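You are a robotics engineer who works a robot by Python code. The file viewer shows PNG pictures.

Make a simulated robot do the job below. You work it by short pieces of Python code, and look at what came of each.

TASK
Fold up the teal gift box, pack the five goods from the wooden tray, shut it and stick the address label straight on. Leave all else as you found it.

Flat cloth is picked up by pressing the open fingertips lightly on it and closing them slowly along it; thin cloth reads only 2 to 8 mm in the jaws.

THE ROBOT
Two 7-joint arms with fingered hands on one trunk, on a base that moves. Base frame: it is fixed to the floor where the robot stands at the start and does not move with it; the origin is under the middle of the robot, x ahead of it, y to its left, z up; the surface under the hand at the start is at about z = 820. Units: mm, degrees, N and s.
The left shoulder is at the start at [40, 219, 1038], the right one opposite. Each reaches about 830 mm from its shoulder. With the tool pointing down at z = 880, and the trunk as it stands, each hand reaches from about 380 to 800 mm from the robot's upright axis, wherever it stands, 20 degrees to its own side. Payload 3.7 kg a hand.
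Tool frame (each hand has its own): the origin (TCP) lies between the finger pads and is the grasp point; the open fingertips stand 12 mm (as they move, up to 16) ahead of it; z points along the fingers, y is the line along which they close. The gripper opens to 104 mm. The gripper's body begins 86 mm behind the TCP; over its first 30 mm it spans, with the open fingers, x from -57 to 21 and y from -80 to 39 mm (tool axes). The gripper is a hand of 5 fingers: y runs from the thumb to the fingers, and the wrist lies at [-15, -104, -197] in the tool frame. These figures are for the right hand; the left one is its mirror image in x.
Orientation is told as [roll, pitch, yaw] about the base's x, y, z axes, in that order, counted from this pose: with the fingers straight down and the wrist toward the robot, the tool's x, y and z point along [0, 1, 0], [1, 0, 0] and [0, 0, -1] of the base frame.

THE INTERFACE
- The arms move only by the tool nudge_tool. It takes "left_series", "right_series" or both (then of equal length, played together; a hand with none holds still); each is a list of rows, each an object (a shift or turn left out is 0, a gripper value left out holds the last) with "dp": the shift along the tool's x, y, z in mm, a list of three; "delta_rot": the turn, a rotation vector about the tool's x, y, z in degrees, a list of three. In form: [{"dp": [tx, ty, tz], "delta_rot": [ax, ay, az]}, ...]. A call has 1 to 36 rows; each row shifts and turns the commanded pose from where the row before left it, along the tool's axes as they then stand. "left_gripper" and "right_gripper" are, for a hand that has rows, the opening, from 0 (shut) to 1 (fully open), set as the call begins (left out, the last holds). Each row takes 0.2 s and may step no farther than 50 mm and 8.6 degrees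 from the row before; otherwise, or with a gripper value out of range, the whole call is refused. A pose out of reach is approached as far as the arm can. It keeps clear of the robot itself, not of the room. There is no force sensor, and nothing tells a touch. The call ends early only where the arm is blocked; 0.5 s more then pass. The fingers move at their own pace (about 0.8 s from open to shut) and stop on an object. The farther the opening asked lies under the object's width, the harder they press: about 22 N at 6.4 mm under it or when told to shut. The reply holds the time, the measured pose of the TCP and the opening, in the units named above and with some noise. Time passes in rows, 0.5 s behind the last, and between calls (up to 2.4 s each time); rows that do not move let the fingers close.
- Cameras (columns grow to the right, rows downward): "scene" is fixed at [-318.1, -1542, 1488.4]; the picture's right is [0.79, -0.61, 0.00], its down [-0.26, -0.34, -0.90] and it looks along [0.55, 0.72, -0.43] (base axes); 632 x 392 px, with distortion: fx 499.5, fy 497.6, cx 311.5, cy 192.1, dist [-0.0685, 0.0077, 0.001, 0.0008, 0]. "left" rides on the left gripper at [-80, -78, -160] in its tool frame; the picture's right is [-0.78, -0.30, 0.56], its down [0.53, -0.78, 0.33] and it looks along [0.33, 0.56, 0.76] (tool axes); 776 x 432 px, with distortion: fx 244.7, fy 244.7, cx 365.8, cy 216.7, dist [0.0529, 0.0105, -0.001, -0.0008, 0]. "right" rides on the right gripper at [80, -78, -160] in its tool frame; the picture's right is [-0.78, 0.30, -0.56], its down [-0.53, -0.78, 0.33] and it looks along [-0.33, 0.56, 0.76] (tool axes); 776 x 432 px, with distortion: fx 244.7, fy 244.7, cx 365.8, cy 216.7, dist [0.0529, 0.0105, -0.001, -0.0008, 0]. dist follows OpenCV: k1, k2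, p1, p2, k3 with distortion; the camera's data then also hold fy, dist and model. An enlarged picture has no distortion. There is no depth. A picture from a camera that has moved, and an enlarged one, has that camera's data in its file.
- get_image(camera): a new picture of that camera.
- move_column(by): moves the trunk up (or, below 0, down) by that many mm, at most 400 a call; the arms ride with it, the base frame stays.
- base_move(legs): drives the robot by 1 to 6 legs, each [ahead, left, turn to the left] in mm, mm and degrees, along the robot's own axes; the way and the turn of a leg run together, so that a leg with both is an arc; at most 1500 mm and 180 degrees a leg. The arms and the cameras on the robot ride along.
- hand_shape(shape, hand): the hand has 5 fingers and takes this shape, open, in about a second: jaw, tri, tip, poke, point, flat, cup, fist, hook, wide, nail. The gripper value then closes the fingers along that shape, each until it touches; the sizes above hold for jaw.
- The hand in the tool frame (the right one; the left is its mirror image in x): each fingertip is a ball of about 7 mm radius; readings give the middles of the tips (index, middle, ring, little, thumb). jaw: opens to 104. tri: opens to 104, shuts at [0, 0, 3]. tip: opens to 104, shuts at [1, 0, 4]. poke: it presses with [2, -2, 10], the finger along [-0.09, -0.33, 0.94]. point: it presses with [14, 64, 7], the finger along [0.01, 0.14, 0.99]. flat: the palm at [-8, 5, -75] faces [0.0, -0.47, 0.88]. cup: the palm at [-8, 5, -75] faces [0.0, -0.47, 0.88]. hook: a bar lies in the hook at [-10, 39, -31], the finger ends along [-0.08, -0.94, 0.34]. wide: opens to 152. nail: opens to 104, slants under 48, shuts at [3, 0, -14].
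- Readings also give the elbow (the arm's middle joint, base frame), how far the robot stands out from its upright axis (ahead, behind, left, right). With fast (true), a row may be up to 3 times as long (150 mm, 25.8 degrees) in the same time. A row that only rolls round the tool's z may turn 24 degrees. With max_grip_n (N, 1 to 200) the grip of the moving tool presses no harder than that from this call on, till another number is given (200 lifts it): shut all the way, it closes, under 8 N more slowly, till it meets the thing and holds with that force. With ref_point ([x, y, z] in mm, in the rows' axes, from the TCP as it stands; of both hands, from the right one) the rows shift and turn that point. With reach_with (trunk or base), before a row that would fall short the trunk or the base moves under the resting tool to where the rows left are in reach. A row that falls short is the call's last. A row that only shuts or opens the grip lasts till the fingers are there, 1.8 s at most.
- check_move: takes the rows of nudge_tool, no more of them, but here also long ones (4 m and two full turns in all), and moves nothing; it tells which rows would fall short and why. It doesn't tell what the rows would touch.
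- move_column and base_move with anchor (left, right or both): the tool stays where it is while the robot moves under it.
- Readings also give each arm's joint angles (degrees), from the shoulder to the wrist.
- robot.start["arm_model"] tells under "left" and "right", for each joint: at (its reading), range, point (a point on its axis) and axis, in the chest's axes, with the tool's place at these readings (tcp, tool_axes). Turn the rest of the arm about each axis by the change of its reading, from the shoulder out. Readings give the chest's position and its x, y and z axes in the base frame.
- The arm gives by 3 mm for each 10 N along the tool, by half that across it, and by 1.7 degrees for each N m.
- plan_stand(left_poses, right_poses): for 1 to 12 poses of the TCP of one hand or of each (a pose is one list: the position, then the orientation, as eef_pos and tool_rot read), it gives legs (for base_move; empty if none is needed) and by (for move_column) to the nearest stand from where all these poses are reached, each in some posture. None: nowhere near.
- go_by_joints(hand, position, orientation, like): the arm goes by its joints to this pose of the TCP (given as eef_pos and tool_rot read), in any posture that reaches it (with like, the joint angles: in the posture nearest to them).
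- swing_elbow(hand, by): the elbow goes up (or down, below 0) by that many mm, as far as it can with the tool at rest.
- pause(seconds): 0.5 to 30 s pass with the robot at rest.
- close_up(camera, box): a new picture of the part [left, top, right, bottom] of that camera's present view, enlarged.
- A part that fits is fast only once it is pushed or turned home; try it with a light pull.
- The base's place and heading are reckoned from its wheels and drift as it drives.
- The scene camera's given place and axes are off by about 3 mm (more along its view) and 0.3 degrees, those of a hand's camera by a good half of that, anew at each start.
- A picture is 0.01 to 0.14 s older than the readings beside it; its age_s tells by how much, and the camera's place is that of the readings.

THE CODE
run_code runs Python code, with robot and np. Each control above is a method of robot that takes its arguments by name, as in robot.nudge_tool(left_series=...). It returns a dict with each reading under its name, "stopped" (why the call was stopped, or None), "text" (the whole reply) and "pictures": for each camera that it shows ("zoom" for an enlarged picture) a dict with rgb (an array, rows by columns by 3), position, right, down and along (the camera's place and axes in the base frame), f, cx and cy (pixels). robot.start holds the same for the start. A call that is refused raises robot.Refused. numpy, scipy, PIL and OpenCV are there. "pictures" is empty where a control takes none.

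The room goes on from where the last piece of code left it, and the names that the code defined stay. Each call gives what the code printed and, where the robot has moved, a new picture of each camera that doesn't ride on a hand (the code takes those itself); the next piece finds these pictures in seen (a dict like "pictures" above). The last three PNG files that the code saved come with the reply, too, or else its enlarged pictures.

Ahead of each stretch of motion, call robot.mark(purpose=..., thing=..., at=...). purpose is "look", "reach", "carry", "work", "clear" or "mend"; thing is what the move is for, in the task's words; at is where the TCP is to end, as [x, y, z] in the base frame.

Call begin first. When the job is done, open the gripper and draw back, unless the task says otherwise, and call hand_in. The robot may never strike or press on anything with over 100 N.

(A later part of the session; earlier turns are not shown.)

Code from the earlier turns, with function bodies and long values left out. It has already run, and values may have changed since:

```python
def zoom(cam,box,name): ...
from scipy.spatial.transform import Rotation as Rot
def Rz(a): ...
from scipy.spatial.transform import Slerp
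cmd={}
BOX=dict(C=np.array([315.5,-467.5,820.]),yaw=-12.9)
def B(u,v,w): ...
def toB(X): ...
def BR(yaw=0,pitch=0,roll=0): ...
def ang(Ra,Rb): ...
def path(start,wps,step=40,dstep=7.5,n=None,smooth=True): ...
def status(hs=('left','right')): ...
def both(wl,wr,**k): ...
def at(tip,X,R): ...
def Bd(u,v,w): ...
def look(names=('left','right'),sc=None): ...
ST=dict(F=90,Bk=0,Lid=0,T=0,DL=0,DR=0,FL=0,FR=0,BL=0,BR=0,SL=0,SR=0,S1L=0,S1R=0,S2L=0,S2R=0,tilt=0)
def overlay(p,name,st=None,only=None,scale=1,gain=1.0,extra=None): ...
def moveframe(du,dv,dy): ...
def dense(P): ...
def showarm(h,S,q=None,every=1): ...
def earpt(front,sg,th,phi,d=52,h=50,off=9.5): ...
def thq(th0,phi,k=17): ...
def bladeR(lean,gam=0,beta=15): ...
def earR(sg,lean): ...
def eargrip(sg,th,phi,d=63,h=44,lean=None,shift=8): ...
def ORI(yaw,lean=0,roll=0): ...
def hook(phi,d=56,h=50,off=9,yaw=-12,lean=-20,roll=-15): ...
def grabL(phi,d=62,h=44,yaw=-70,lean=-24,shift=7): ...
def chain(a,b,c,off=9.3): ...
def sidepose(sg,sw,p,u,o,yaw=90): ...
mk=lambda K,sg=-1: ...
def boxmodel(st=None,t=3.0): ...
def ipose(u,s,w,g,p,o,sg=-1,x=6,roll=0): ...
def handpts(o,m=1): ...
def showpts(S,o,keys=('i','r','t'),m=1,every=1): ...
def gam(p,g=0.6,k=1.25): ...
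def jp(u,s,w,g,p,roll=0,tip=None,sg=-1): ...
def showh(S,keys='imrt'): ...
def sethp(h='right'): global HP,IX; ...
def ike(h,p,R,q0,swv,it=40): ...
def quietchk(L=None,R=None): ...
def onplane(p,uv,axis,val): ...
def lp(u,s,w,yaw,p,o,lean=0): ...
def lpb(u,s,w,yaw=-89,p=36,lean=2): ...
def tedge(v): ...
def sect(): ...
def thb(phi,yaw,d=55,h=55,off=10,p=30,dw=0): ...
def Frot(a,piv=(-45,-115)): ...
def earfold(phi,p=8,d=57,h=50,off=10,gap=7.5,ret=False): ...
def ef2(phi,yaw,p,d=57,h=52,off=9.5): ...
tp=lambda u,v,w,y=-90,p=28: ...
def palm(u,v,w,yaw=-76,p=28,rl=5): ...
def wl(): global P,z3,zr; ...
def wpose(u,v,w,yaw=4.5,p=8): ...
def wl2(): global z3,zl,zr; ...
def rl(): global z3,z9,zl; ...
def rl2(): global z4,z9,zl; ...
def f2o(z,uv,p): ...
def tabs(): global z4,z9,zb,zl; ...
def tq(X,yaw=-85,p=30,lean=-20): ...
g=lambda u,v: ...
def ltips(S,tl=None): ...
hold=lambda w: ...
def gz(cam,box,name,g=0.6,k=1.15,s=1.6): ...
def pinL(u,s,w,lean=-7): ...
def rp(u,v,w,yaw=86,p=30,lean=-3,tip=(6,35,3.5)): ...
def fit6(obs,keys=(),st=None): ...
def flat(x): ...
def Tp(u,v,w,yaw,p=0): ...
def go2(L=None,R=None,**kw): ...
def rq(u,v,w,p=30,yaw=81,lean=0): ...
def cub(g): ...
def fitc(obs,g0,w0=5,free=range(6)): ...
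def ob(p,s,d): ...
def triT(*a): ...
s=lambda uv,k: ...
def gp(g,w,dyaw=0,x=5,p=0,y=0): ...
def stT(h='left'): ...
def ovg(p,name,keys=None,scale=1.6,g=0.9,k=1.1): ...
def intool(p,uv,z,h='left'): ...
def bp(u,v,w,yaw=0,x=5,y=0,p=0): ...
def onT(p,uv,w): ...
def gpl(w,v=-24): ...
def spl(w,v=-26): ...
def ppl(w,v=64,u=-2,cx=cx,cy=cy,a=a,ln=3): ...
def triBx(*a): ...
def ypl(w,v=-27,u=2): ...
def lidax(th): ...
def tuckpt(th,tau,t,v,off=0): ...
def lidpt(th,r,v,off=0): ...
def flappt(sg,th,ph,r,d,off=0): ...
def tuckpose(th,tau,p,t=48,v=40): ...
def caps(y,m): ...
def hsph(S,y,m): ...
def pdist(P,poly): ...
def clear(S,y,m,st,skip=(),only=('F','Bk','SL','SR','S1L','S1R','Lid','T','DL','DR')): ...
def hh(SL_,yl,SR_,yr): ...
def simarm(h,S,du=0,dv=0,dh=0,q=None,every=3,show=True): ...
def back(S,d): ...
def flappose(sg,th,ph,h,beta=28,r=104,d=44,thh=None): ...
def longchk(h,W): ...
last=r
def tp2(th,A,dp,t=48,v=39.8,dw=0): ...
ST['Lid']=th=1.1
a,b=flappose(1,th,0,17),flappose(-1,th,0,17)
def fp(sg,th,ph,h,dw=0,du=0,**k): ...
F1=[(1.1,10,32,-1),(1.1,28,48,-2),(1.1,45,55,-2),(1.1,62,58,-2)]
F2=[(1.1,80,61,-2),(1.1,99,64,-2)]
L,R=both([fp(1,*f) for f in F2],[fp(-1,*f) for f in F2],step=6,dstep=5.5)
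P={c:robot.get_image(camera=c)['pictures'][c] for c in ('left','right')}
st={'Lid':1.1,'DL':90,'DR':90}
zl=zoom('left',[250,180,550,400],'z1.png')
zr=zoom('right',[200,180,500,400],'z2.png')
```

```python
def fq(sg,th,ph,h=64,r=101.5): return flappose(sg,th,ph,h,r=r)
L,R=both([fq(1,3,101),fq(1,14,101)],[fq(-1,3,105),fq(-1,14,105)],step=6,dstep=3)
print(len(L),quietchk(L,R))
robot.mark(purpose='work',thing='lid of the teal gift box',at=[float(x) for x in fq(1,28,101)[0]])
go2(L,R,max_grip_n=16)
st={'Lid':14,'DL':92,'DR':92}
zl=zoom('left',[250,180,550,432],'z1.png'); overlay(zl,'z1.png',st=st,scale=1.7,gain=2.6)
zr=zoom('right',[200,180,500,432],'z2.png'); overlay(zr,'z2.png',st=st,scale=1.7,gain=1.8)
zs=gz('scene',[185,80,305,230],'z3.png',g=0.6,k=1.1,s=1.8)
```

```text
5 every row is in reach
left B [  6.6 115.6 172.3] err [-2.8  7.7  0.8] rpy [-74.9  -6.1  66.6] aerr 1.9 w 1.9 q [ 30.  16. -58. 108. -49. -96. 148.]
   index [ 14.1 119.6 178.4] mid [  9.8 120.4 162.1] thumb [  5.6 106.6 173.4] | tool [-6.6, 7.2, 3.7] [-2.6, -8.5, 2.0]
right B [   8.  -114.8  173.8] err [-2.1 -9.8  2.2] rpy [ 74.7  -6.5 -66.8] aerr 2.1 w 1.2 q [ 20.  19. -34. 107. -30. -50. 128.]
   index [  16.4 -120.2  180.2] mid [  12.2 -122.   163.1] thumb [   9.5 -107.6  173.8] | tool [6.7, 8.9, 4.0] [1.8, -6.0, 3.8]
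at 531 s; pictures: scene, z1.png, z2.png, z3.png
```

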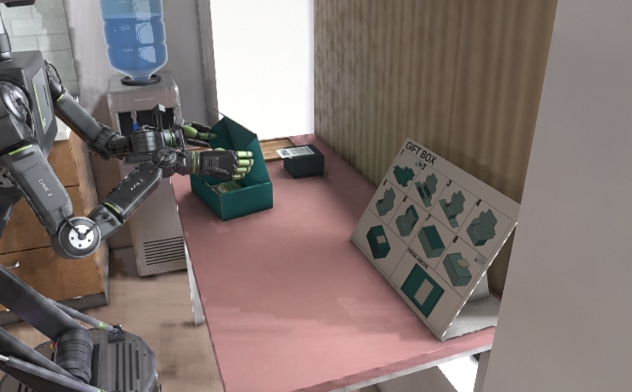

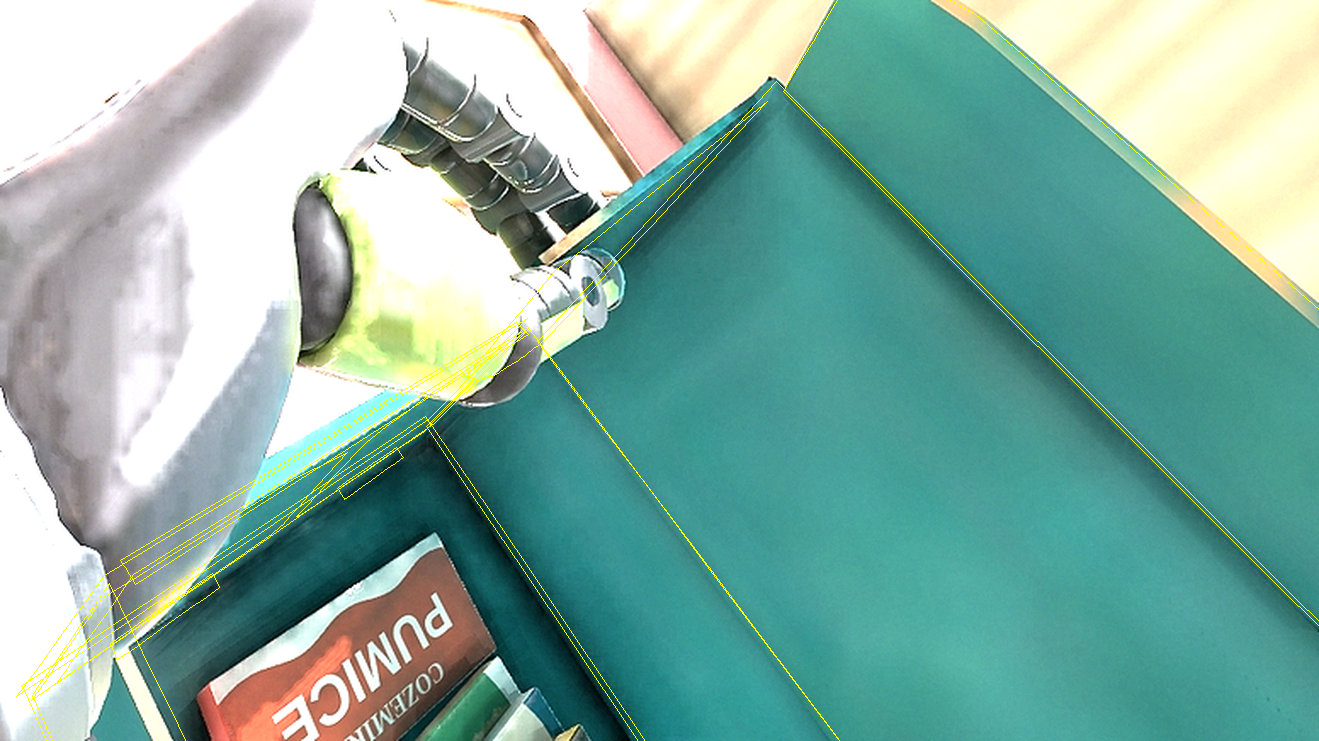

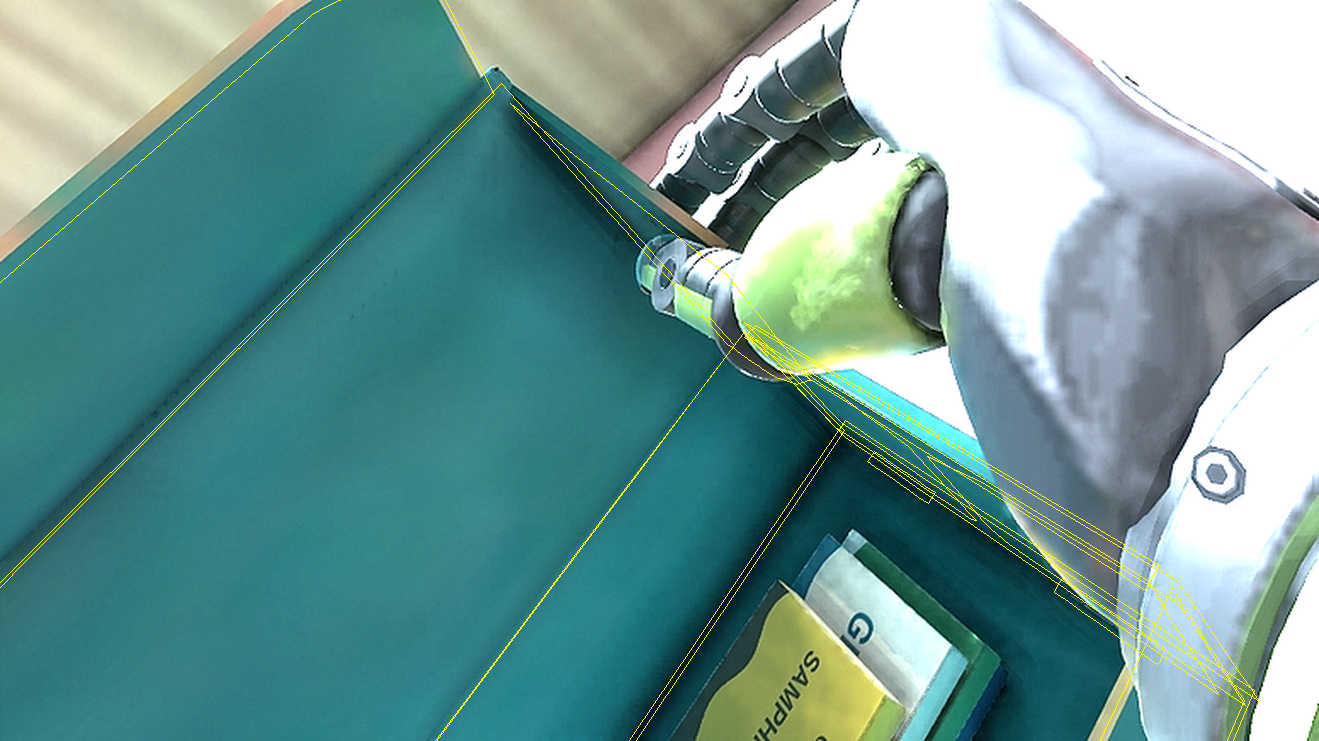

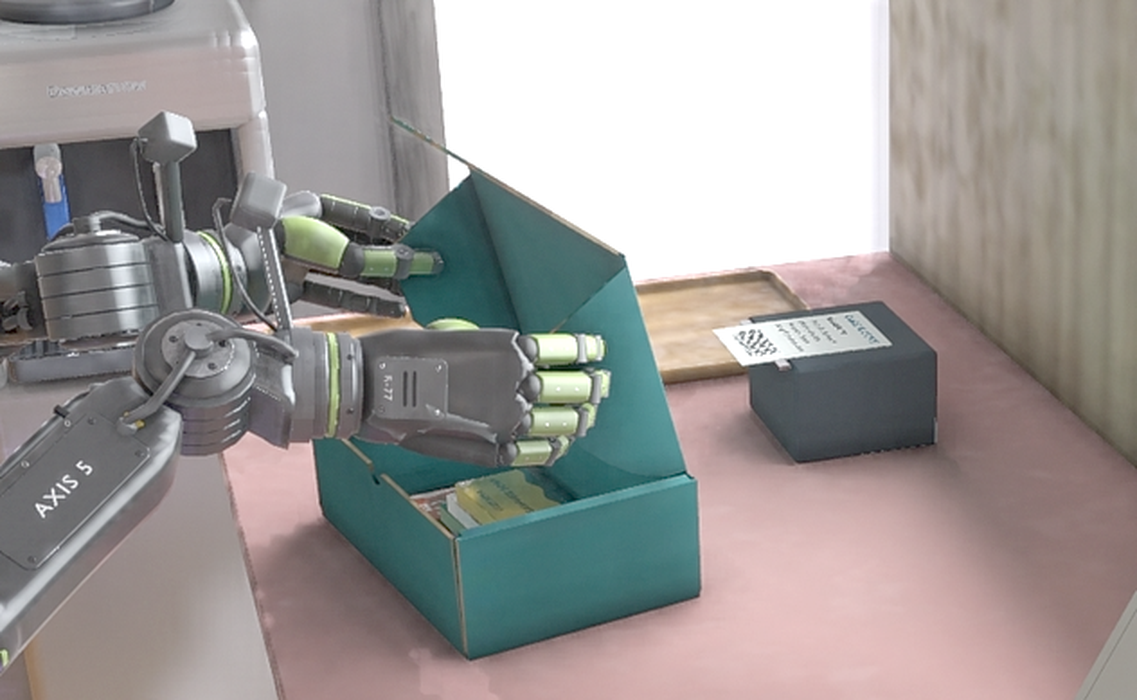

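```python
L,R=both([fq(1,30,101)],[fq(-1,30,105)],step=6,dstep=3)
print(len(L),quietchk(L,R)); showarm('left',L); showarm('right',R)
for i,(a,b) in enumerate(zip(L,R)):
    t=14+16*(i+1)/len(L); st={'Lid':t,'DL':92,'DR':92}
    print(round(t),clear(a,8,-1,st,skip=('DL','Lid')),clear(b,8,1,st,skip=('DR','Lid')))
# depth of flap below ridge top
out=np.array([(2,0),(5,15),(17,35),(38,54),(66,72),(122,72),(147,0)])
for t in (14,20,25,30,35,45,55,62):
    print(t,[flappt(1,t,90,r,d)[[0,2]].round().tolist() for r,d in out])
```

```text
6 every row is in reach
0 [  6. 108. 168.] [ 11.   0. -37. 106. -67. -72. 138.] 0.0 elbow [-331.  390.   80.] wrist [-123.  212.  184.]
1 [  2. 108. 164.] [  8.  -3. -34. 104. -73. -66. 141.] 0.0 elbow [-351.  375.   77.] wrist [-127.  211.  170.]
2 [ -1. 108. 160.] [  6.  -3. -34. 103. -78. -63. 145.] 0.0 elbow [-362.  372.   76.] wrist [-130.  210.  156.]
3 [ -5. 108. 156.] [  5.  -3. -34. 101. -83. -62. 150.] 0.0 elbow [-368.  372.   75.] wrist [-133.  209.  141.]
4 [ -9. 108. 153.] [  4.  -2. -35. 100. -87. -62. 155.] 0.0 elbow [-370.  378.   74.] wrist [-136.  209.  127.]
5 [-12. 108. 149.] [  5.   0. -38.  98. -89. -65. 160.] 0.0 elbow [-365.  391.   74.] wrist [-138.  208.  113.]
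0 [   6. -105.  168.] [ 14.  12. -25. 106. -31. -40. 121.] 0.0 elbow [-328.  -95.   90.] wrist [-81.  32. 184.]
1 [   3. -105.  164.] [ 10.   7. -20. 105. -33. -33. 117.] 0.0 elbow [-346.  -68.   81.] wrist [-85.  32. 170.]
2 [  -1. -105.  160.] [  7.   3. -16. 104. -36. -26. 116.] 0.0 elbow [-360.  -48.   77.] wrist [-89.  31. 156.]
3 [  -4. -105.  157.] [  5.  -0. -13. 102. -40. -20. 118.] 0.0 elbow [-371.  -31.   75.] wrist [-92.  30. 142.]
4 [  -8. -105.  153.] [  3.  -3. -10. 101. -46. -13. 120.] 0.0 elbow [-380.  -14.   74.] wrist [-95.  29. 128.]
5 [ -12. -105.  149.] [  2.  -8.  -6.  99. -52.  -6. 123.] 0.0 elbow [-387.    9.   76.] wrist [-97.  29. 114.]
17 [(38, 'S1L', 'f'), (38, 'SL', 'f'), (51, 'T', 'f')] [(38, 'S1R', 'f'), (39, 'SR', 'f'), (50, 'T', 'f')]
19 [(34, 'S1L', 'f'), (34, 'SL', 'f'), (51, 'T', 'f')] [(34, 'S1R', 'f'), (34, 'SR', 'f'), (50, 'T', 'f')]
22 [(30, 'S1L', 'f'), (30, 'SL', 'f'), (48, 'F', 'p')] [(29, 'S1R', 'f'), (30, 'SR', 'f'), (46, 'F', 'p')]
25 [(25, 'S1L', 'f'), (26, 'SL', 'f'), (42, 'F', 'p')] [(25, 'S1R', 'f'), (26, 'SR', 'f'), (40, 'F', 'p')]
27 [(21, 'S1L', 'f'), (21, 'SL', 'f'), (38, 'F', 'p')] [(21, 'S1R', 'f'), (22, 'SR', 'f'), (35, 'F', 'p')]
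30 [(17, 'S1L', 'f'), (17, 'SL', 'f'), (34, 'F', 'p')] [(17, 'S1R', 'f'), (18, 'SR', 'f'), (31, 'F', 'p')]
14 [[79.0, 84.0], [63.0, 84.0], [41.0, 91.0], [17.0, 106.0], [-7.0, 129.0], [-20.0, 183.0], [43.0, 225.0]]
20 [[78.0, 84.0], [63.0, 82.0], [40.0, 87.0], [15.0, 100.0], [-11.0, 120.0], [-30.0, 173.0], [29.0, 221.0]]
25 [[78.0, 84.0], [63.0, 81.0], [40.0, 83.0], [14.0, 94.0], [-14.0, 112.0], [-38.0, 163.0], [17.0, 216.0]]
30 [[78.0, 84.0], [64.0, 79.0], [40.0, 80.0], [13.0, 88.0], [-16.0, 104.0], [-44.0, 152.0], [6.0, 210.0]]
35 [[78.0, 84.0], [64.0, 78.0], [41.0, 76.0], [13.0, 83.0], [-18.0, 95.0], [-50.0, 141.0], [-5.0, 203.0]]
45 [[78.0, 84.0], [65.0, 75.0], [42.0, 70.0], [14.0, 71.0], [-19.0, 78.0], [-58.0, 118.0], [-25.0, 186.0]]
55 [[77.0, 84.0], [66.0, 73.0], [45.0, 64.0], [17.0, 60.0], [-16.0, 61.0], [-62.0, 93.0], [-41.0, 167.0]]
62 [[77.0, 83.0], [68.0, 72.0], [48.0, 60.0], [20.0, 53.0], [-13.0, 50.0], [-63.0, 76.0], [-51.0, 152.0]]
at 531 s; pictures: scene
```

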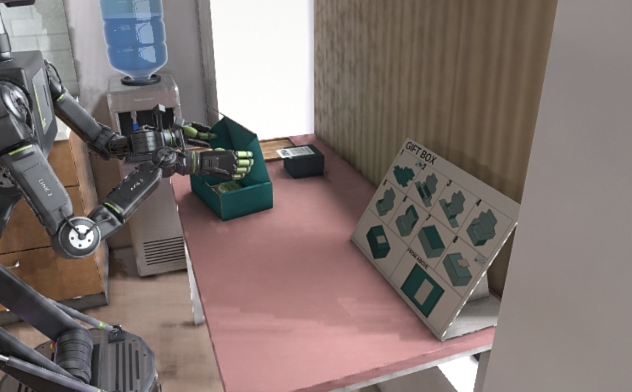

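```python
go2(L,R,max_grip_n=16)
st={'Lid':30,'DL':92,'DR':92}
zl=zoom('left',[250,180,550,432],'z1.png'); overlay(zl,'z1.png',st=st,scale=1.7,gain=2.6)
zr=zoom('right',[200,180,500,432],'z2.png'); overlay(zr,'z2.png',st=st,scale=1.7,gain=1.8)
zs=gz('scene',[185,80,305,230],'z3.png',g=0.6,k=1.1,s=1.8)
```

```text
left B [-13.3 115.3 149.5] err [-0.9  7.4  0.7] rpy [-89.7 -12.2  68.8] aerr 1.7 w 1.9 q [ 25.  17. -65.  98. -67. -93. 166.]
   index [ -7.8 119.3 157.5] mid [ -7.4 120.1 140.6] thumb [-14.3 106.  150.2] | tool [-6.6, 7.2, 3.7] [-2.6, -8.7, 2.4]
right B [ -14.2 -113.6  152.1] err [-2.4 -8.7  2.9] rpy [ 89.1 -12.8 -68.7] aerr 1.7 w 1.7 q [  7.  11. -24. 100. -70. -27. 158.]
   index [  -8.  -118.7  160.2] mid [  -7.3 -120.9  143. ] thumb [ -14.8 -106.8  151.5] | tool [6.4, 8.6, 3.9] [0.9, -6.6, 1.9]
at 533 s; pictures: scene, z1.png, z2.png, z3.png
```

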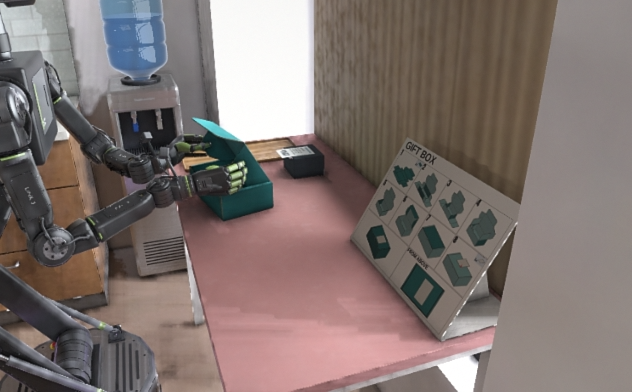

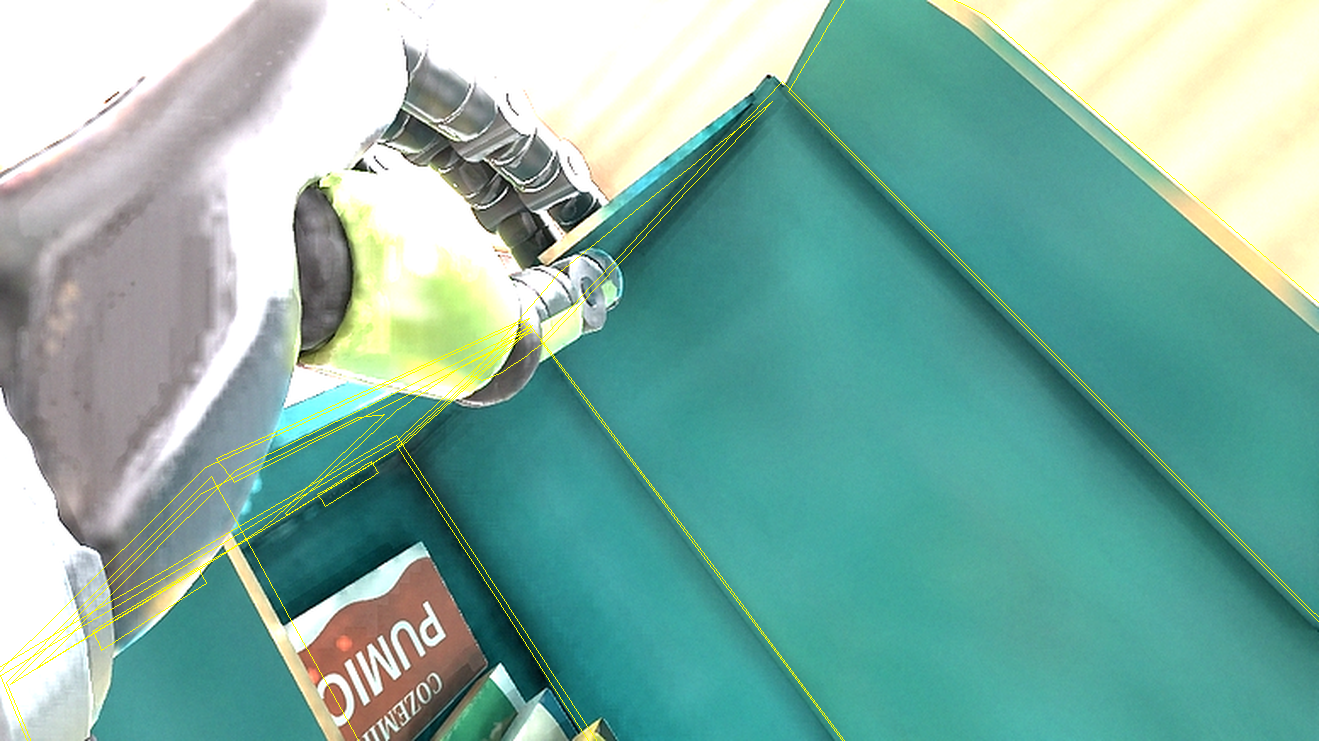

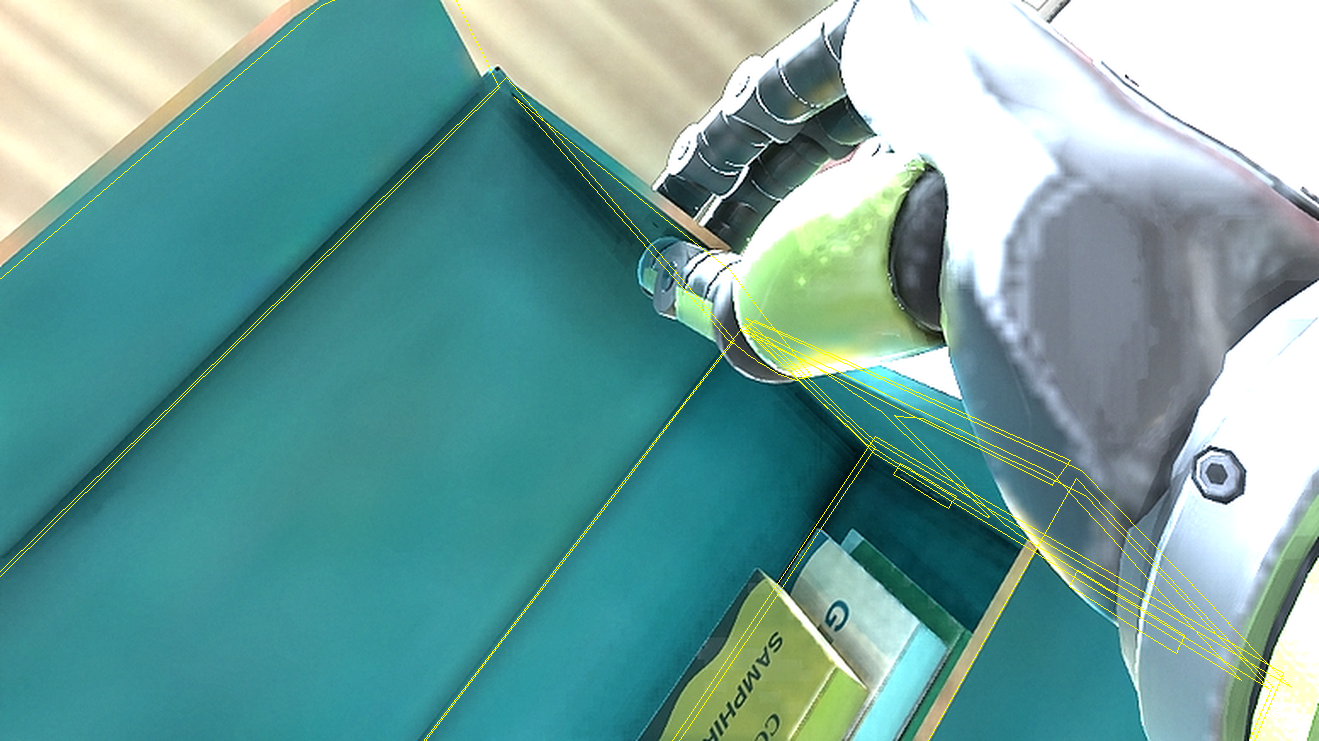

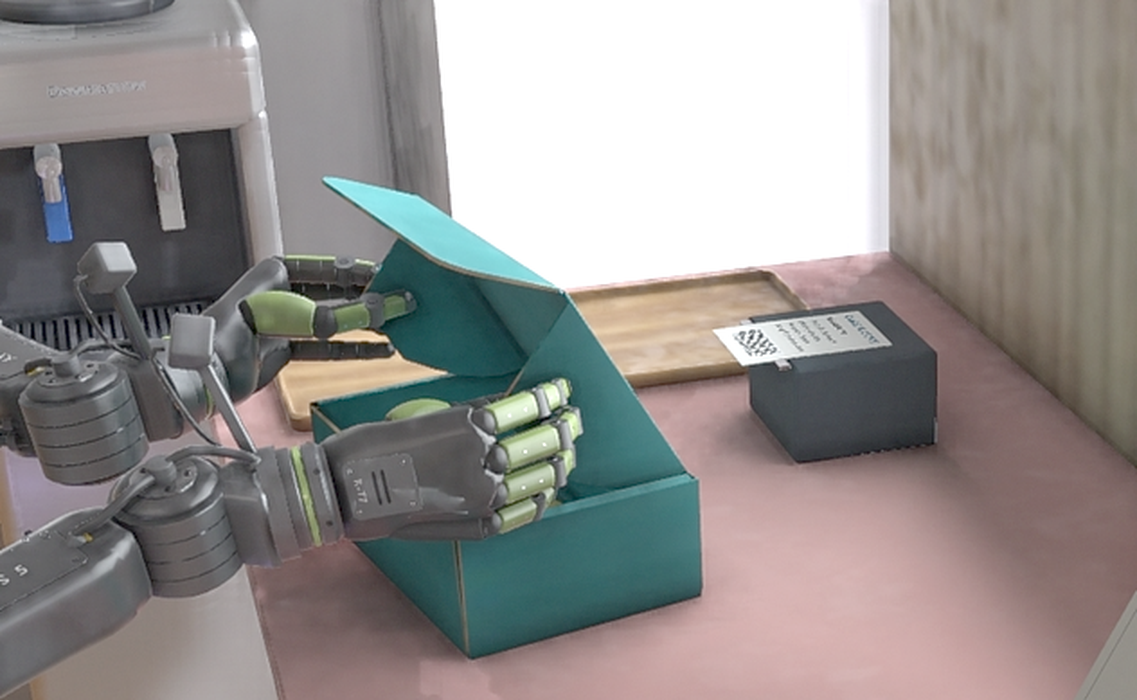

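```python
ST.update({'Lid':30,'DL':90,'DR':90,'T':38})
def tipz(y): return 3.5 if y<=55 else 3.5-16.5*((y-55)/28)**1.7
def arch(th,y,p,r=118,v=0,gap=0,yaw=0):
    """right hand: middle of index/middle tips on the lid's outer face"""
    return at(np.array([0,y,tipz(y)]),B(*lidpt(th,r,v,8.5+gap)),BR(yaw,-p))
def wedge(th,tau,r=118,t=42,v=0):
    f=lidpt(th,r,v,8.5); tt=tuckpt(th,tau,t,v,8.5); d=f-tt; p=np.degrees(np.arctan2(d[2],d[0])); y=np.linalg.norm(d)/2
    return at(np.array([0,0,tipz(y)]),B(*((f+tt)/2)),BR(0,-p)),y,p
for th,tau in [(50,38),(50,55),(50,75),(50,95),(50,110),(60,110),(67,110)]:
    S,y,p=wedge(th,tau); print(th,tau,'y %.1f p %.1f'%(y,p),toB(S[0]).round(),clear(S,y,1,{'Lid':th,'T':tau}),'tip',tuckpt(th,tau,75,0).round())
for p in (-10,-20,-25):
  for y in (62,68):
    print(p,y,[clear(arch(th,y,p),y,1,{'Lid':th},skip=('Lid',))[0] for th in (30,36,42,48,54)])
R0=fq(-1,30,92)
Ra=(R0[0]+Bd(-58,0,0),R0[1]); print(toB(Ra[0]))
```

```text
50 38 y 39.7 p -19.6 [-42.   0. 181.] [(-1, 'Lid', 'f'), (-1, 'T', 't'), (67, 'DR', 'f')] tip [-114.    0.  184.]
50 55 y 38.5 p -10.4 [-43.   0. 175.] [(-1, 'Lid', 'f'), (-1, 'T', 't'), (66, 'DR', 'f')] tip [-111.    0.  162.]
50 75 y 36.2 p 0.4 [-42.  -0. 168.] [(-1, 'Lid', 'f'), (-1, 'T', 't'), (66, 'DR', 'f')] tip [-100.    0.  138.]
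50 95 y 32.7 p 11.4 [-39.   0. 162.] [(-1, 'Lid', 'f'), (0, 'T', 't'), (61, 'F', 't')] tip [-82.   0. 120.]
50 110 y 29.4 p 19.8 [-35.   0. 158.] [(-1, 'Lid', 'f'), (0, 'T', 't'), (56, 'F', 't')] tip [-65.   0. 111.]
60 110 y 29.4 p 29.8 [-46.  -0. 137.] [(-1, 'Lid', 'f'), (0, 'T', 't'), (30, 'F', 't')] tip [-67.   0.  86.]
67 110 y 29.4 p 36.8 [-52.  -0. 122.] [(-1, 'Lid', 'f'), (0, 'T', 't'), (13, 'F', 't')] tip [-67.   0.  68.]
-10 62 [(1, 'T', 't'), (7, 'T', 't'), (8, 'T', 't'), (6, 'T', 't'), (7, 'T', 't')]
-10 68 [(6, 'T', 't'), (10, 'T', 't'), (16, 'T', 'f'), (18, 'T', 't'), (18, 'T', 't')]
-20 62 [(7, 'T', 't'), (7, 'T', 't'), (6, 'T', 't'), (12, 'T', 't'), (21, 'T', 't')]
-20 68 [(15, 'T', 't'), (19, 'T', 'f'), (17, 'T', 't'), (20, 'T', 't'), (26, 'T', 'f')]
-25 62 [(7, 'T', 't'), (5, 'T', 't'), (10, 'T', 't'), (20, 'T', 't'), (28, 'T', 'f')]
-25 68 [(18, 'T', 'f'), (17, 'T', 't'), (20, 'T', 't'), (26, 'T', 'f'), (27, 'T', 'f')]
[ -71.1 -114.8  148.4]
at 533 s; pictures: none, as the robot has not moved
```

```python
def mixR(A,Bm,t): return Slerp([0,1],Rot.from_matrix(np.array([A,Bm])))(t).as_matrix()
A0=arch(30,68,-18,v=-15,gap=8); print(ang(R0[1],A0[1]),toB(A0[0]))
WR1=[R0,(R0[0]+Bd(-25,-2,0),R0[1]),(R0[0]+Bd(-58,-8,2),R0[1])]
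WR2=[(B(-85,-165,170),mixR(R0[1],A0[1],0.2)),(B(-60,-195,215),mixR(R0[1],A0[1],0.65)),(B(-30,-160,228),mixR(R0[1],A0[1],0.97)),(B(-29,-90,222),A0[1]),A0]
R1=path(cmd['right'],WR1,step=15); R2=path(R1[-1],WR2,step=36)
print(len(R1),len(R2),quietchk(None,R1+R2))
for S in R1: print(toB(S[0]).round(),clear(S,29,1,{}))
for i,S in enumerate(R2): print(toB(S[0]).round(),clear(S,min(68,29+14*(i+1)),1,{}),hh(cmd['left'],8,S,68))
q=showarm('right',R1+R2,every=3)
CL=[arch(40,68,-18,v=-15),arch(50,68,-18,v=-15)]+[wedge(*a,v=-15)[0] for a in [(50,38),(50,75),(50,110),(67,110)]]+[arch(90,60,25,v=-15,r=135)]
showarm('right',CL,q=q)
longchk('right',WR1+WR2+CL)
```

```text
112.84511570849853 [-30.7 -15.  213. ]
5 19 every row is in reach
[ -15. -115.  148.] [(14, 'DR', 't'), (29, 'Lid', 'f'), (33, 'S1R', 'f')]
[ -29. -116.  148.] [(16, 'DR', 'f'), (34, 'S1R', 'f'), (34, 'SR', 'f')]
[ -44. -117.  149.] [(17, 'DR', 'f'), (35, 'S1R', 'f'), (35, 'SR', 'f')]
[ -58. -120.  149.] [(20, 'DR', 'f'), (37, 'S1R', 'f'), (37, 'SR', 'f')]
[ -71. -123.  150.] [(26, 'DR', 'f'), (40, 'S1R', 'f'), (40, 'SR', 'f')]
[ -78. -139.  157.] [(43, 'DR', 't'), (54, 'F', 't'), (58, 'S1R', 't')] (147, 'c', 'c')
[ -83. -154.  163.] [(58, 'DR', 't'), (61, 'F', 't'), (64, 'S1R', 't')] (163, 'c', 't')
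[ -85. -165.  170.] [(69, 'F', 't'), (70, 'DR', 't'), (71, 'SR', 't')] (173, 'c', 't')
[ -84. -172.  176.] [(74, 'DR', 't'), (76, 'F', 't'), (77, 'SR', 't')] (182, 'c', 't')
[ -81. -178.  184.] [(78, 'DR', 't'), (85, 'F', 't'), (85, 'SR', 't')] (191, 'c', 't')
[ -78. -184.  191.] [(83, 'DR', 't'), (94, 'F', 't'), (94, 'SR', 't')] (200, 'c', 't')
[ -74. -189.  198.] [(89, 'DR', 't'), (93, 'Lid', 'f'), (93, 'T', 't')] (208, 'c', 't')
[ -69. -192.  205.] [(91, 'Lid', 'f'), (92, 'DR', 'f'), (92, 'T', 't')] (216, 'c', 't')
[ -64. -194.  211.] [(88, 'DR', 'f'), (88, 'Lid', 'f'), (90, 'T', 't')] (224, 'c', 't')
[ -60. -195.  215.] [(84, 'DR', 'f'), (84, 'Lid', 'f'), (87, 'T', 'f')] (230, 'c', 't')
[ -54. -193.  219.] [(78, 'DR', 'f'), (78, 'Lid', 'f'), (81, 'T', 'f')] (235, 'c', 't')
[ -47. -188.  222.] [(70, 'DR', 'f'), (70, 'Lid', 'f'), (73, 'T', 'f')] (237, 'c', 't')
[ -40. -180.  225.] [(60, 'DR', 'f'), (60, 'Lid', 'f'), (64, 'T', 'f')] (236, 'c', 't')
[ -34. -170.  227.] [(49, 'DR', 'f'), (49, 'Lid', 'f'), (55, 'T', 'f')] (233, 'c', 't')
[ -30. -158.  228.] [(36, 'DR', 'f'), (36, 'Lid', 'f'), (44, 'T', 'f')] (227, 'c', 't')
[ -29. -125.  225.] [(14, 'DR', 'f'), (14, 'Lid', 'f'), (27, 'T', 'f')] (198, 'c', 't')
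[-29. -85. 222.] [(9, 'Lid', 'f'), (13, 'DR', 'f'), (17, 'T', 't')] (163, 'c', 't')
[-30. -50. 218.] [(7, 'Lid', 'f'), (15, 'T', 't'), (27, 'DR', 'f')] (134, 'c', 't')
[-31. -15. 213.] [(4, 'Lid', 'f'), (13, 'T', 't'), (53, 'DR', 'f')] (106, 'c', 't')
0 [ -15. -115.  148.] [  2.  -5.  -6.  99. -55.  -7. 129.] 0.0 elbow [-387.   -6.   75.] wrist [-98.  18. 113.]
3 [ -58. -120.  149.] [ -5.  -4.  -5. 107. -41.  -6. 116.] 0.0 elbow [-428.  -13.   73.] wrist [-138.    4.  114.]
6 [ -83. -154.  163.] [ -4.  24. -12. 118. -15. -23. 107.] 0.0 elbow [-420. -160.   98.] wrist [-151.  -65.  165.]
9 [ -81. -178.  184.] [ 13.  52. -23. 120.  16. -35.  95.] 0.0 elbow [-361. -280.  196.] wrist [-122. -118.  248.]
12 [ -69. -192.  205.] [ 42.  61. -42. 114.  50. -46.  70.] 0.0 elbow [-301. -308.  277.] wrist [ -70. -135.  331.]
15 [ -54. -193.  219.] [ 63.  52. -52. 101.  66. -67.  47.] 0.0 elbow [-233. -280.  308.] wrist [  -7. -115.  396.]
18 [ -34. -170.  227.] [ 84.  39. -71.  84.  75. -80.  35.] 0.0 elbow [-166. -226.  370.] wrist [ 59. -50. 439.]
21 [-29. -85. 222.] [ 95.  26. -89.  79.  82. -80.  40.] 0.0 elbow [-129. -162.  417.] wrist [ 66.  56. 441.]
23 [-31. -15. 213.] [ 97.  18. -92.  79.  82. -78.  49.] 0.0 elbow [-114. -120.  425.] wrist [ 49. 124. 433.]
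0 [-55. -15. 198.] [ 96.  21. -93.  87.  81. -77.  53.] 0.0 elbow [-119. -137.  421.] wrist [ 25. 119. 418.]
1 [-71. -15. 185.] [ 95.  23. -94.  92.  79. -77.  56.] 0.0 elbow [-122. -147.  415.] wrist [ 10. 115. 405.]
2 [-42. -15. 181.] [ 94.  19. -94.  81.  81. -77.  50.] 0.0 elbow [-114. -124.  410.] wrist [ 44. 123. 402.]
3 [-42. -15. 168.] [ 90.  27. -95. 102.  55. -69.  69.] 0.0 elbow [-130. -168.  389.] wrist [-28. 107. 365.]
4 [-35. -15. 158.] [ 81.  32. -95. 112.  22. -68.  83.] 0.0 elbow [-145. -189.  342.] wrist [-79.  95. 308.]
5 [-52. -15. 122.] [ 63.  34. -94. 117. -15. -70.  92.] 0.0 elbow [-180. -203.  263.] wrist [-131.   83.  217.]
6 [-111.  -15.   68.] [ 55.  37. -92. 122.  -8. -73.  86.] 0.0 elbow [-204. -214.  238.] wrist [-166.   75.  203.]
every row is in reach
right fingertips at the last pose, as now bent (base frame): [[211.0, -289.0, 888.0], [208.0, -306.0, 887.0], [201.0, -322.0, 890.0], [196.0, -336.0, 902.0], [196.0, -293.0, 883.0]]
at 533 s; pictures: scene
```

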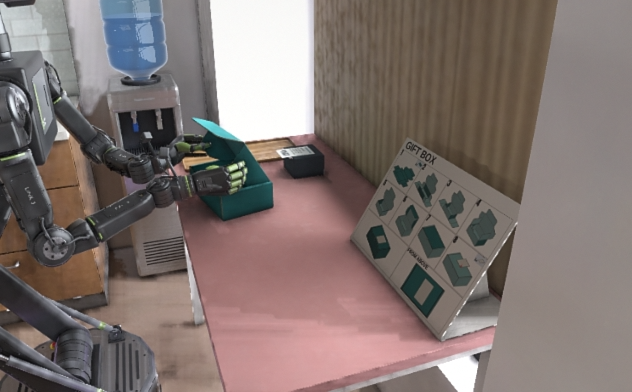

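```python
robot.mark(purpose='clear',thing='right dust flap of the lid',at=[float(x) for x in WR1[-1][0]])
L0=fq(1,30,93)
go2([fq(1,30,97),L0],[fq(-1,30,99),R0],max_grip_n=16)
R1=[R0]+path(R0,WR1[1:],step=16)
go2(None,R1,rg=0.3)
status(('left',))
zs=gz('scene',[185,80,305,230],'z3.png',g=0.6,k=1.1,s=1.8)
st={'Lid':30}
zr=zoom('right',[150,150,500,432],'z2.png'); overlay(zr,'z2.png',st=st,scale=1.7,gain=1.8)
```

```text
left B [-15.7 120.2 149.7] err [-2.6  6.1  1.2] rpy [-89.9 -12.4  68.3] aerr 1.2 w 2.0 q [ 25.  18. -65.  99. -68. -93. 166.]
   index [ -9.6 123.8 156.5] mid [ -9.3 124.3 140.5] thumb [-17.  112.1 147.2] | tool [-5.5, 6.9, 4.3] [0.7, -8.4, 1.7]
right B [ -15.3 -116.3  152. ] err [-2.3 -1.5  3.6] rpy [ 89.6 -13.2 -68.2] aerr 1.2 w 1.7 q [  6.  11. -23.  99. -72. -25. 160.]
   index [ -10.5 -121.2  154.4] mid [  -8.6 -122.9  142.9] thumb [ -17.  -108.2  149.1] | tool [0.9, 6.7, 2.7] [-1.0, -8.6, 1.5]
right B [ -71.9 -121.4  151.8] err [-0.8  1.4  1.4] rpy [ 89.4 -12.8 -67.1] aerr 0.1 w 44.4 q [ -4.  14. -20. 110. -70. -23. 158.]
   index [ -57.2 -145.6  164.5] mid [ -56.6 -147.5  147.6] thumb [-80.2 -93.4 144.3] | tool [6.2, 30.1, 4.1] [-0.8, -30.0, 3.3]
left B [-15.  115.8 150.8] err [-2.   1.8  2.3] rpy [-89.9 -12.5  67.6] aerr 0.6 w 0.7 q [ 25.  18. -66.  99. -68. -92. 166.]
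   index [-10.1 118.1 157. ] mid [ -9.6 120.2 141.4] thumb [-15.1 105.9 148.5] | tool [-5.2, 5.2, 3.7] [0.2, -9.5, 3.7]
at 536 s; pictures: scene, z3.png, z2.png
```

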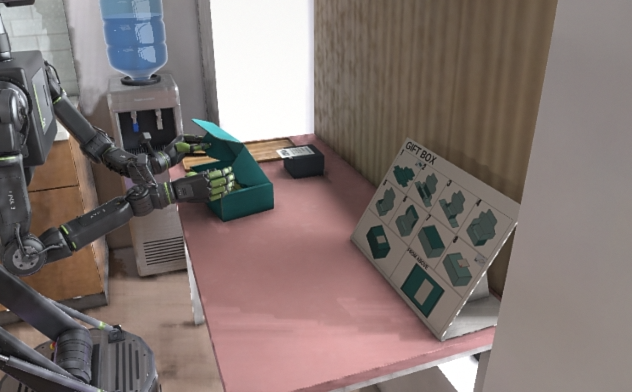

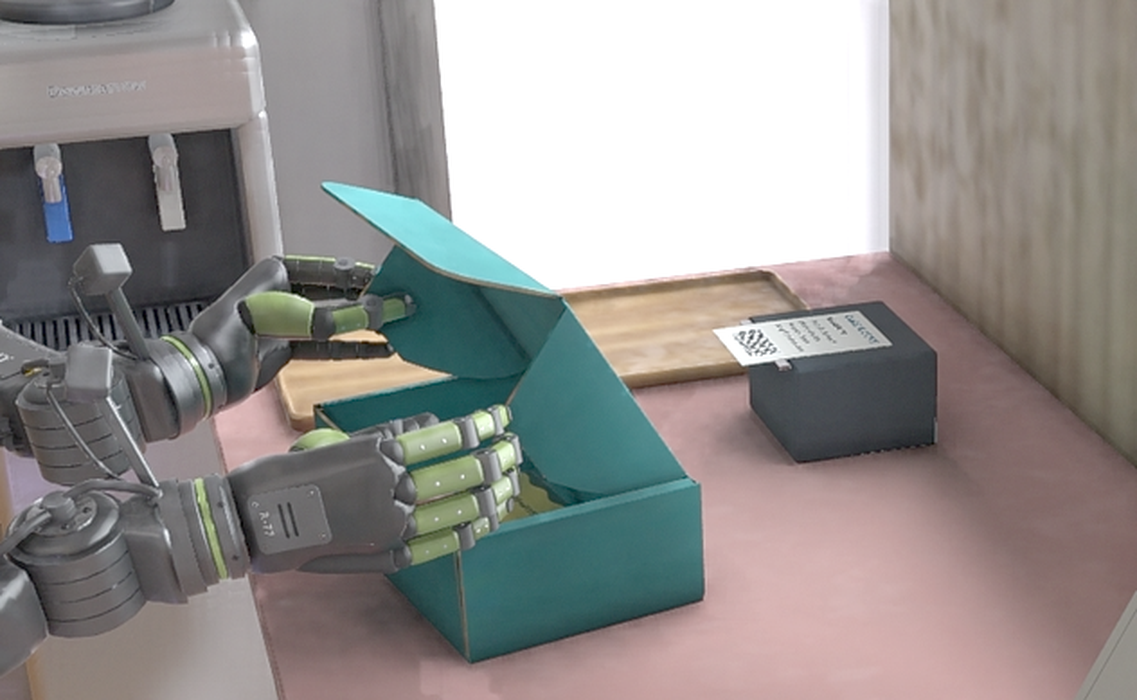

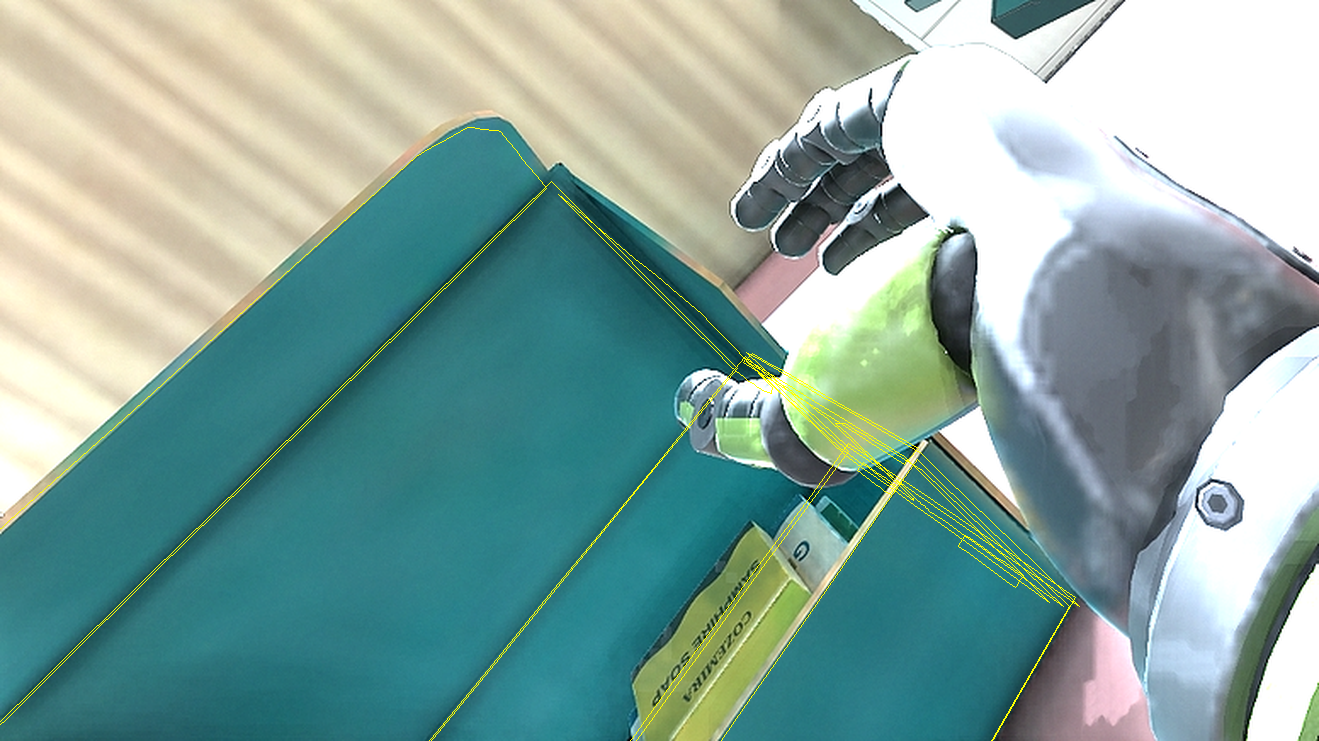

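```python
A0=arch(32,68,-18,v=-15,gap=10)
WR2=[(B(-85,-165,170),mixR(R0[1],A0[1],0.2)),(B(-62,-192,212),mixR(R0[1],A0[1],0.65)),(B(-33,-160,226),mixR(R0[1],A0[1],0.97))]
R2=path(cmd['right'],WR2,step=36)
robot.mark(purpose='reach',thing='lid of the teal gift box',at=[float(x) for x in A0[0]])
go2(None,R2,rg=0.8,max_grip_n=200)
print(last['right_fingertips'])
P=look()
overlay(P['right'],'or.png',scale=1.7,gain=1.6)
zs=gz('scene',[185,80,305,230],'z3.png',g=0.6,k=1.1,s=1.8)
zr=gz('right',[60,180,500,432],'z2.png',g=0.6,k=1.1,s=1.7)
```

```text
right B [ -33.8 -159.3  226.7] err [-0.8  0.7  0.7] rpy [ 2.2 15.9 -1.3] aerr 0.3 w 117.9 q [ 88.  35. -75.  81.  76. -84.  33.]
   index [  31.  -154.5  210. ] mid [  31.4 -172.5  208.6] thumb [ -98.  -158.3  248.9] | tool [6.3, 66.8, -1.4] [-0.3, -67.8, -3.8]
[[6.3, 66.8, -1.4], [-11.7, 67.9, -1.0], [-26.8, 68.0, -5.1], [-43.1, 65.1, -24.4], [-0.3, -67.8, -3.8]]
at 540 s; pictures: scene, or.png, z3.png, z2.png
```

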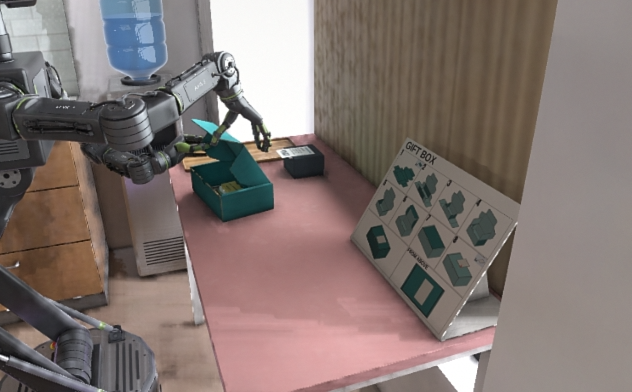

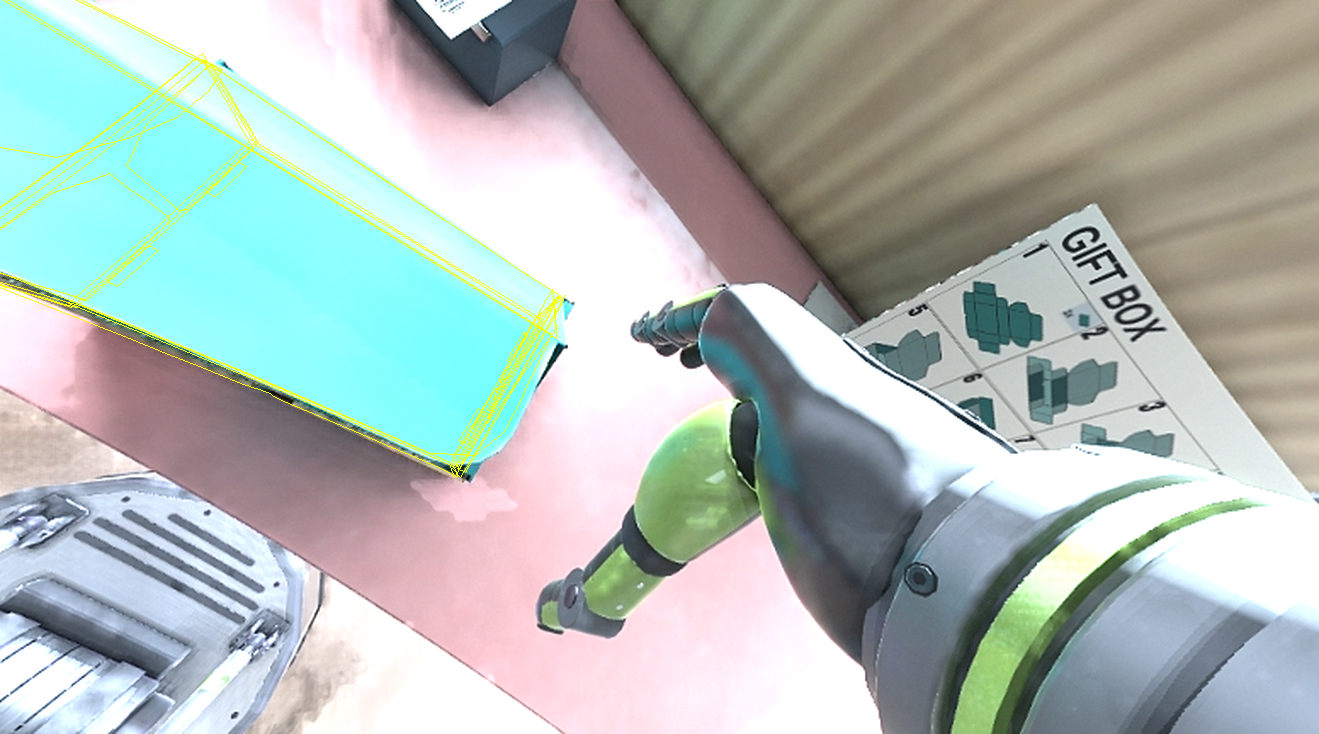

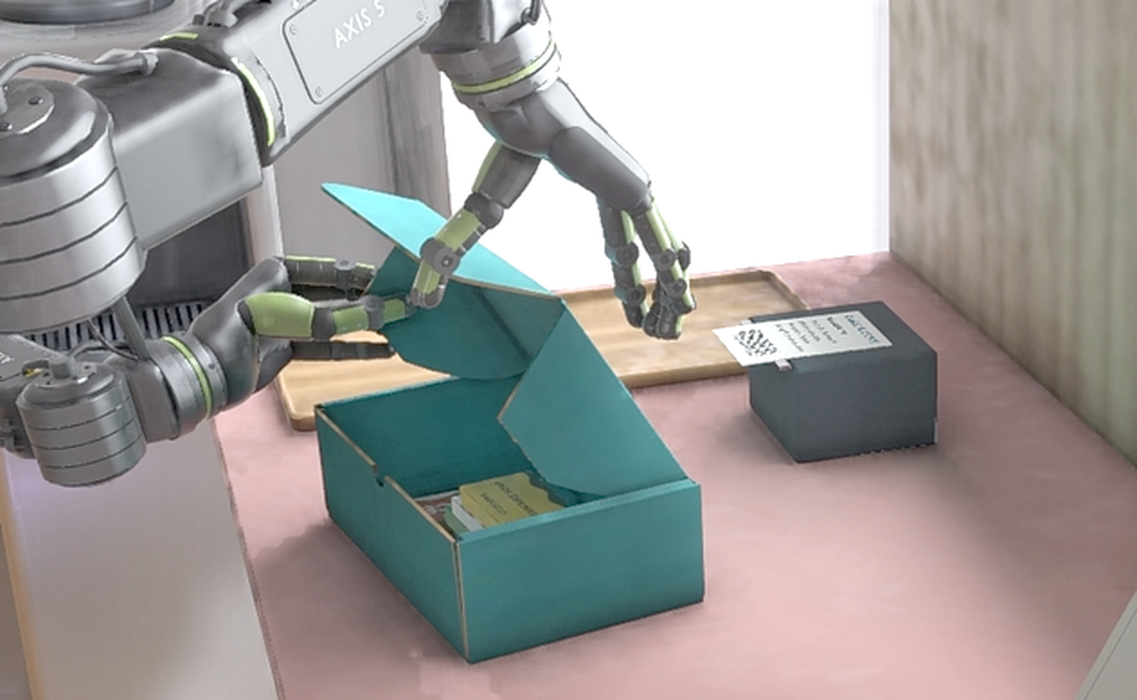

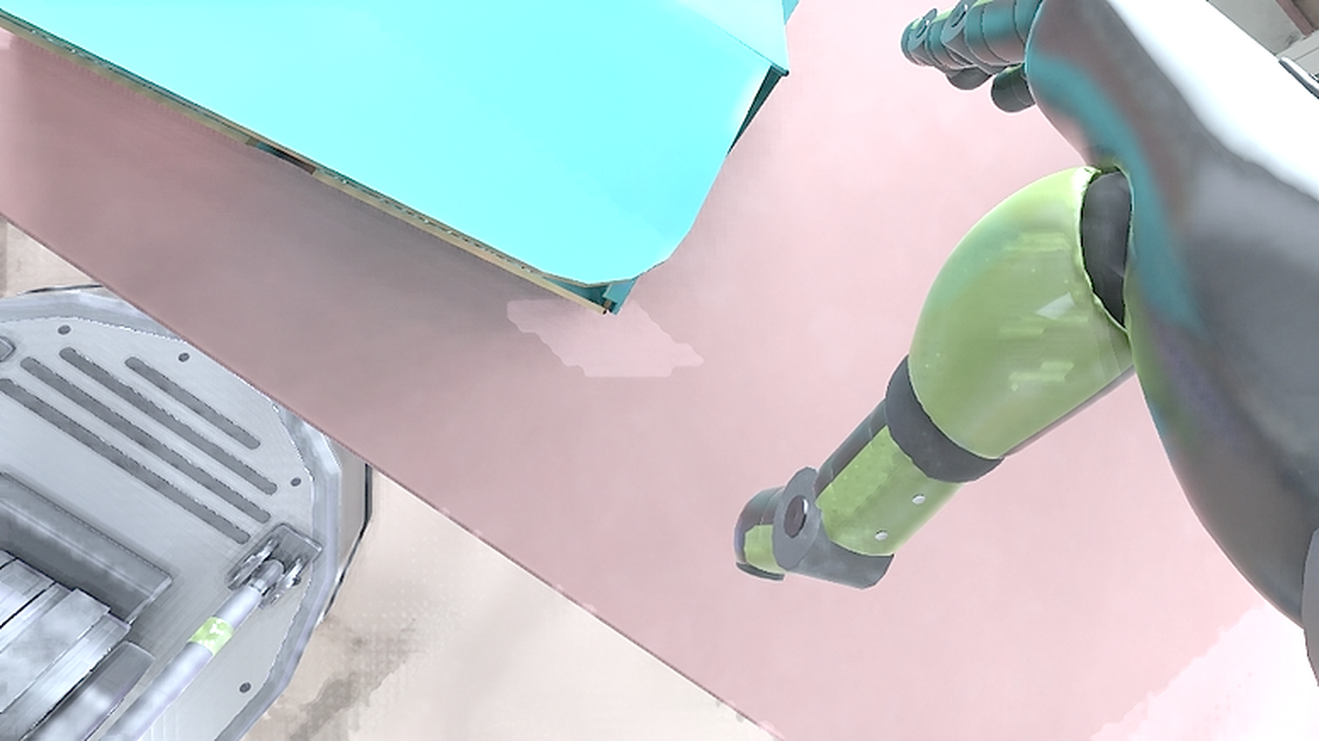

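```python
zl=gz('left',[330,180,776,432],'z1.png',g=0.5,k=1.1,s=1.7)
zr=zoom('right',[110,20,370,300],'z2.png'); overlay(zr,'z2.png',only=['none'],scale=1.7,gain=0.8)
```

```text
at 540 s; pictures: z1.png, z2.png
```

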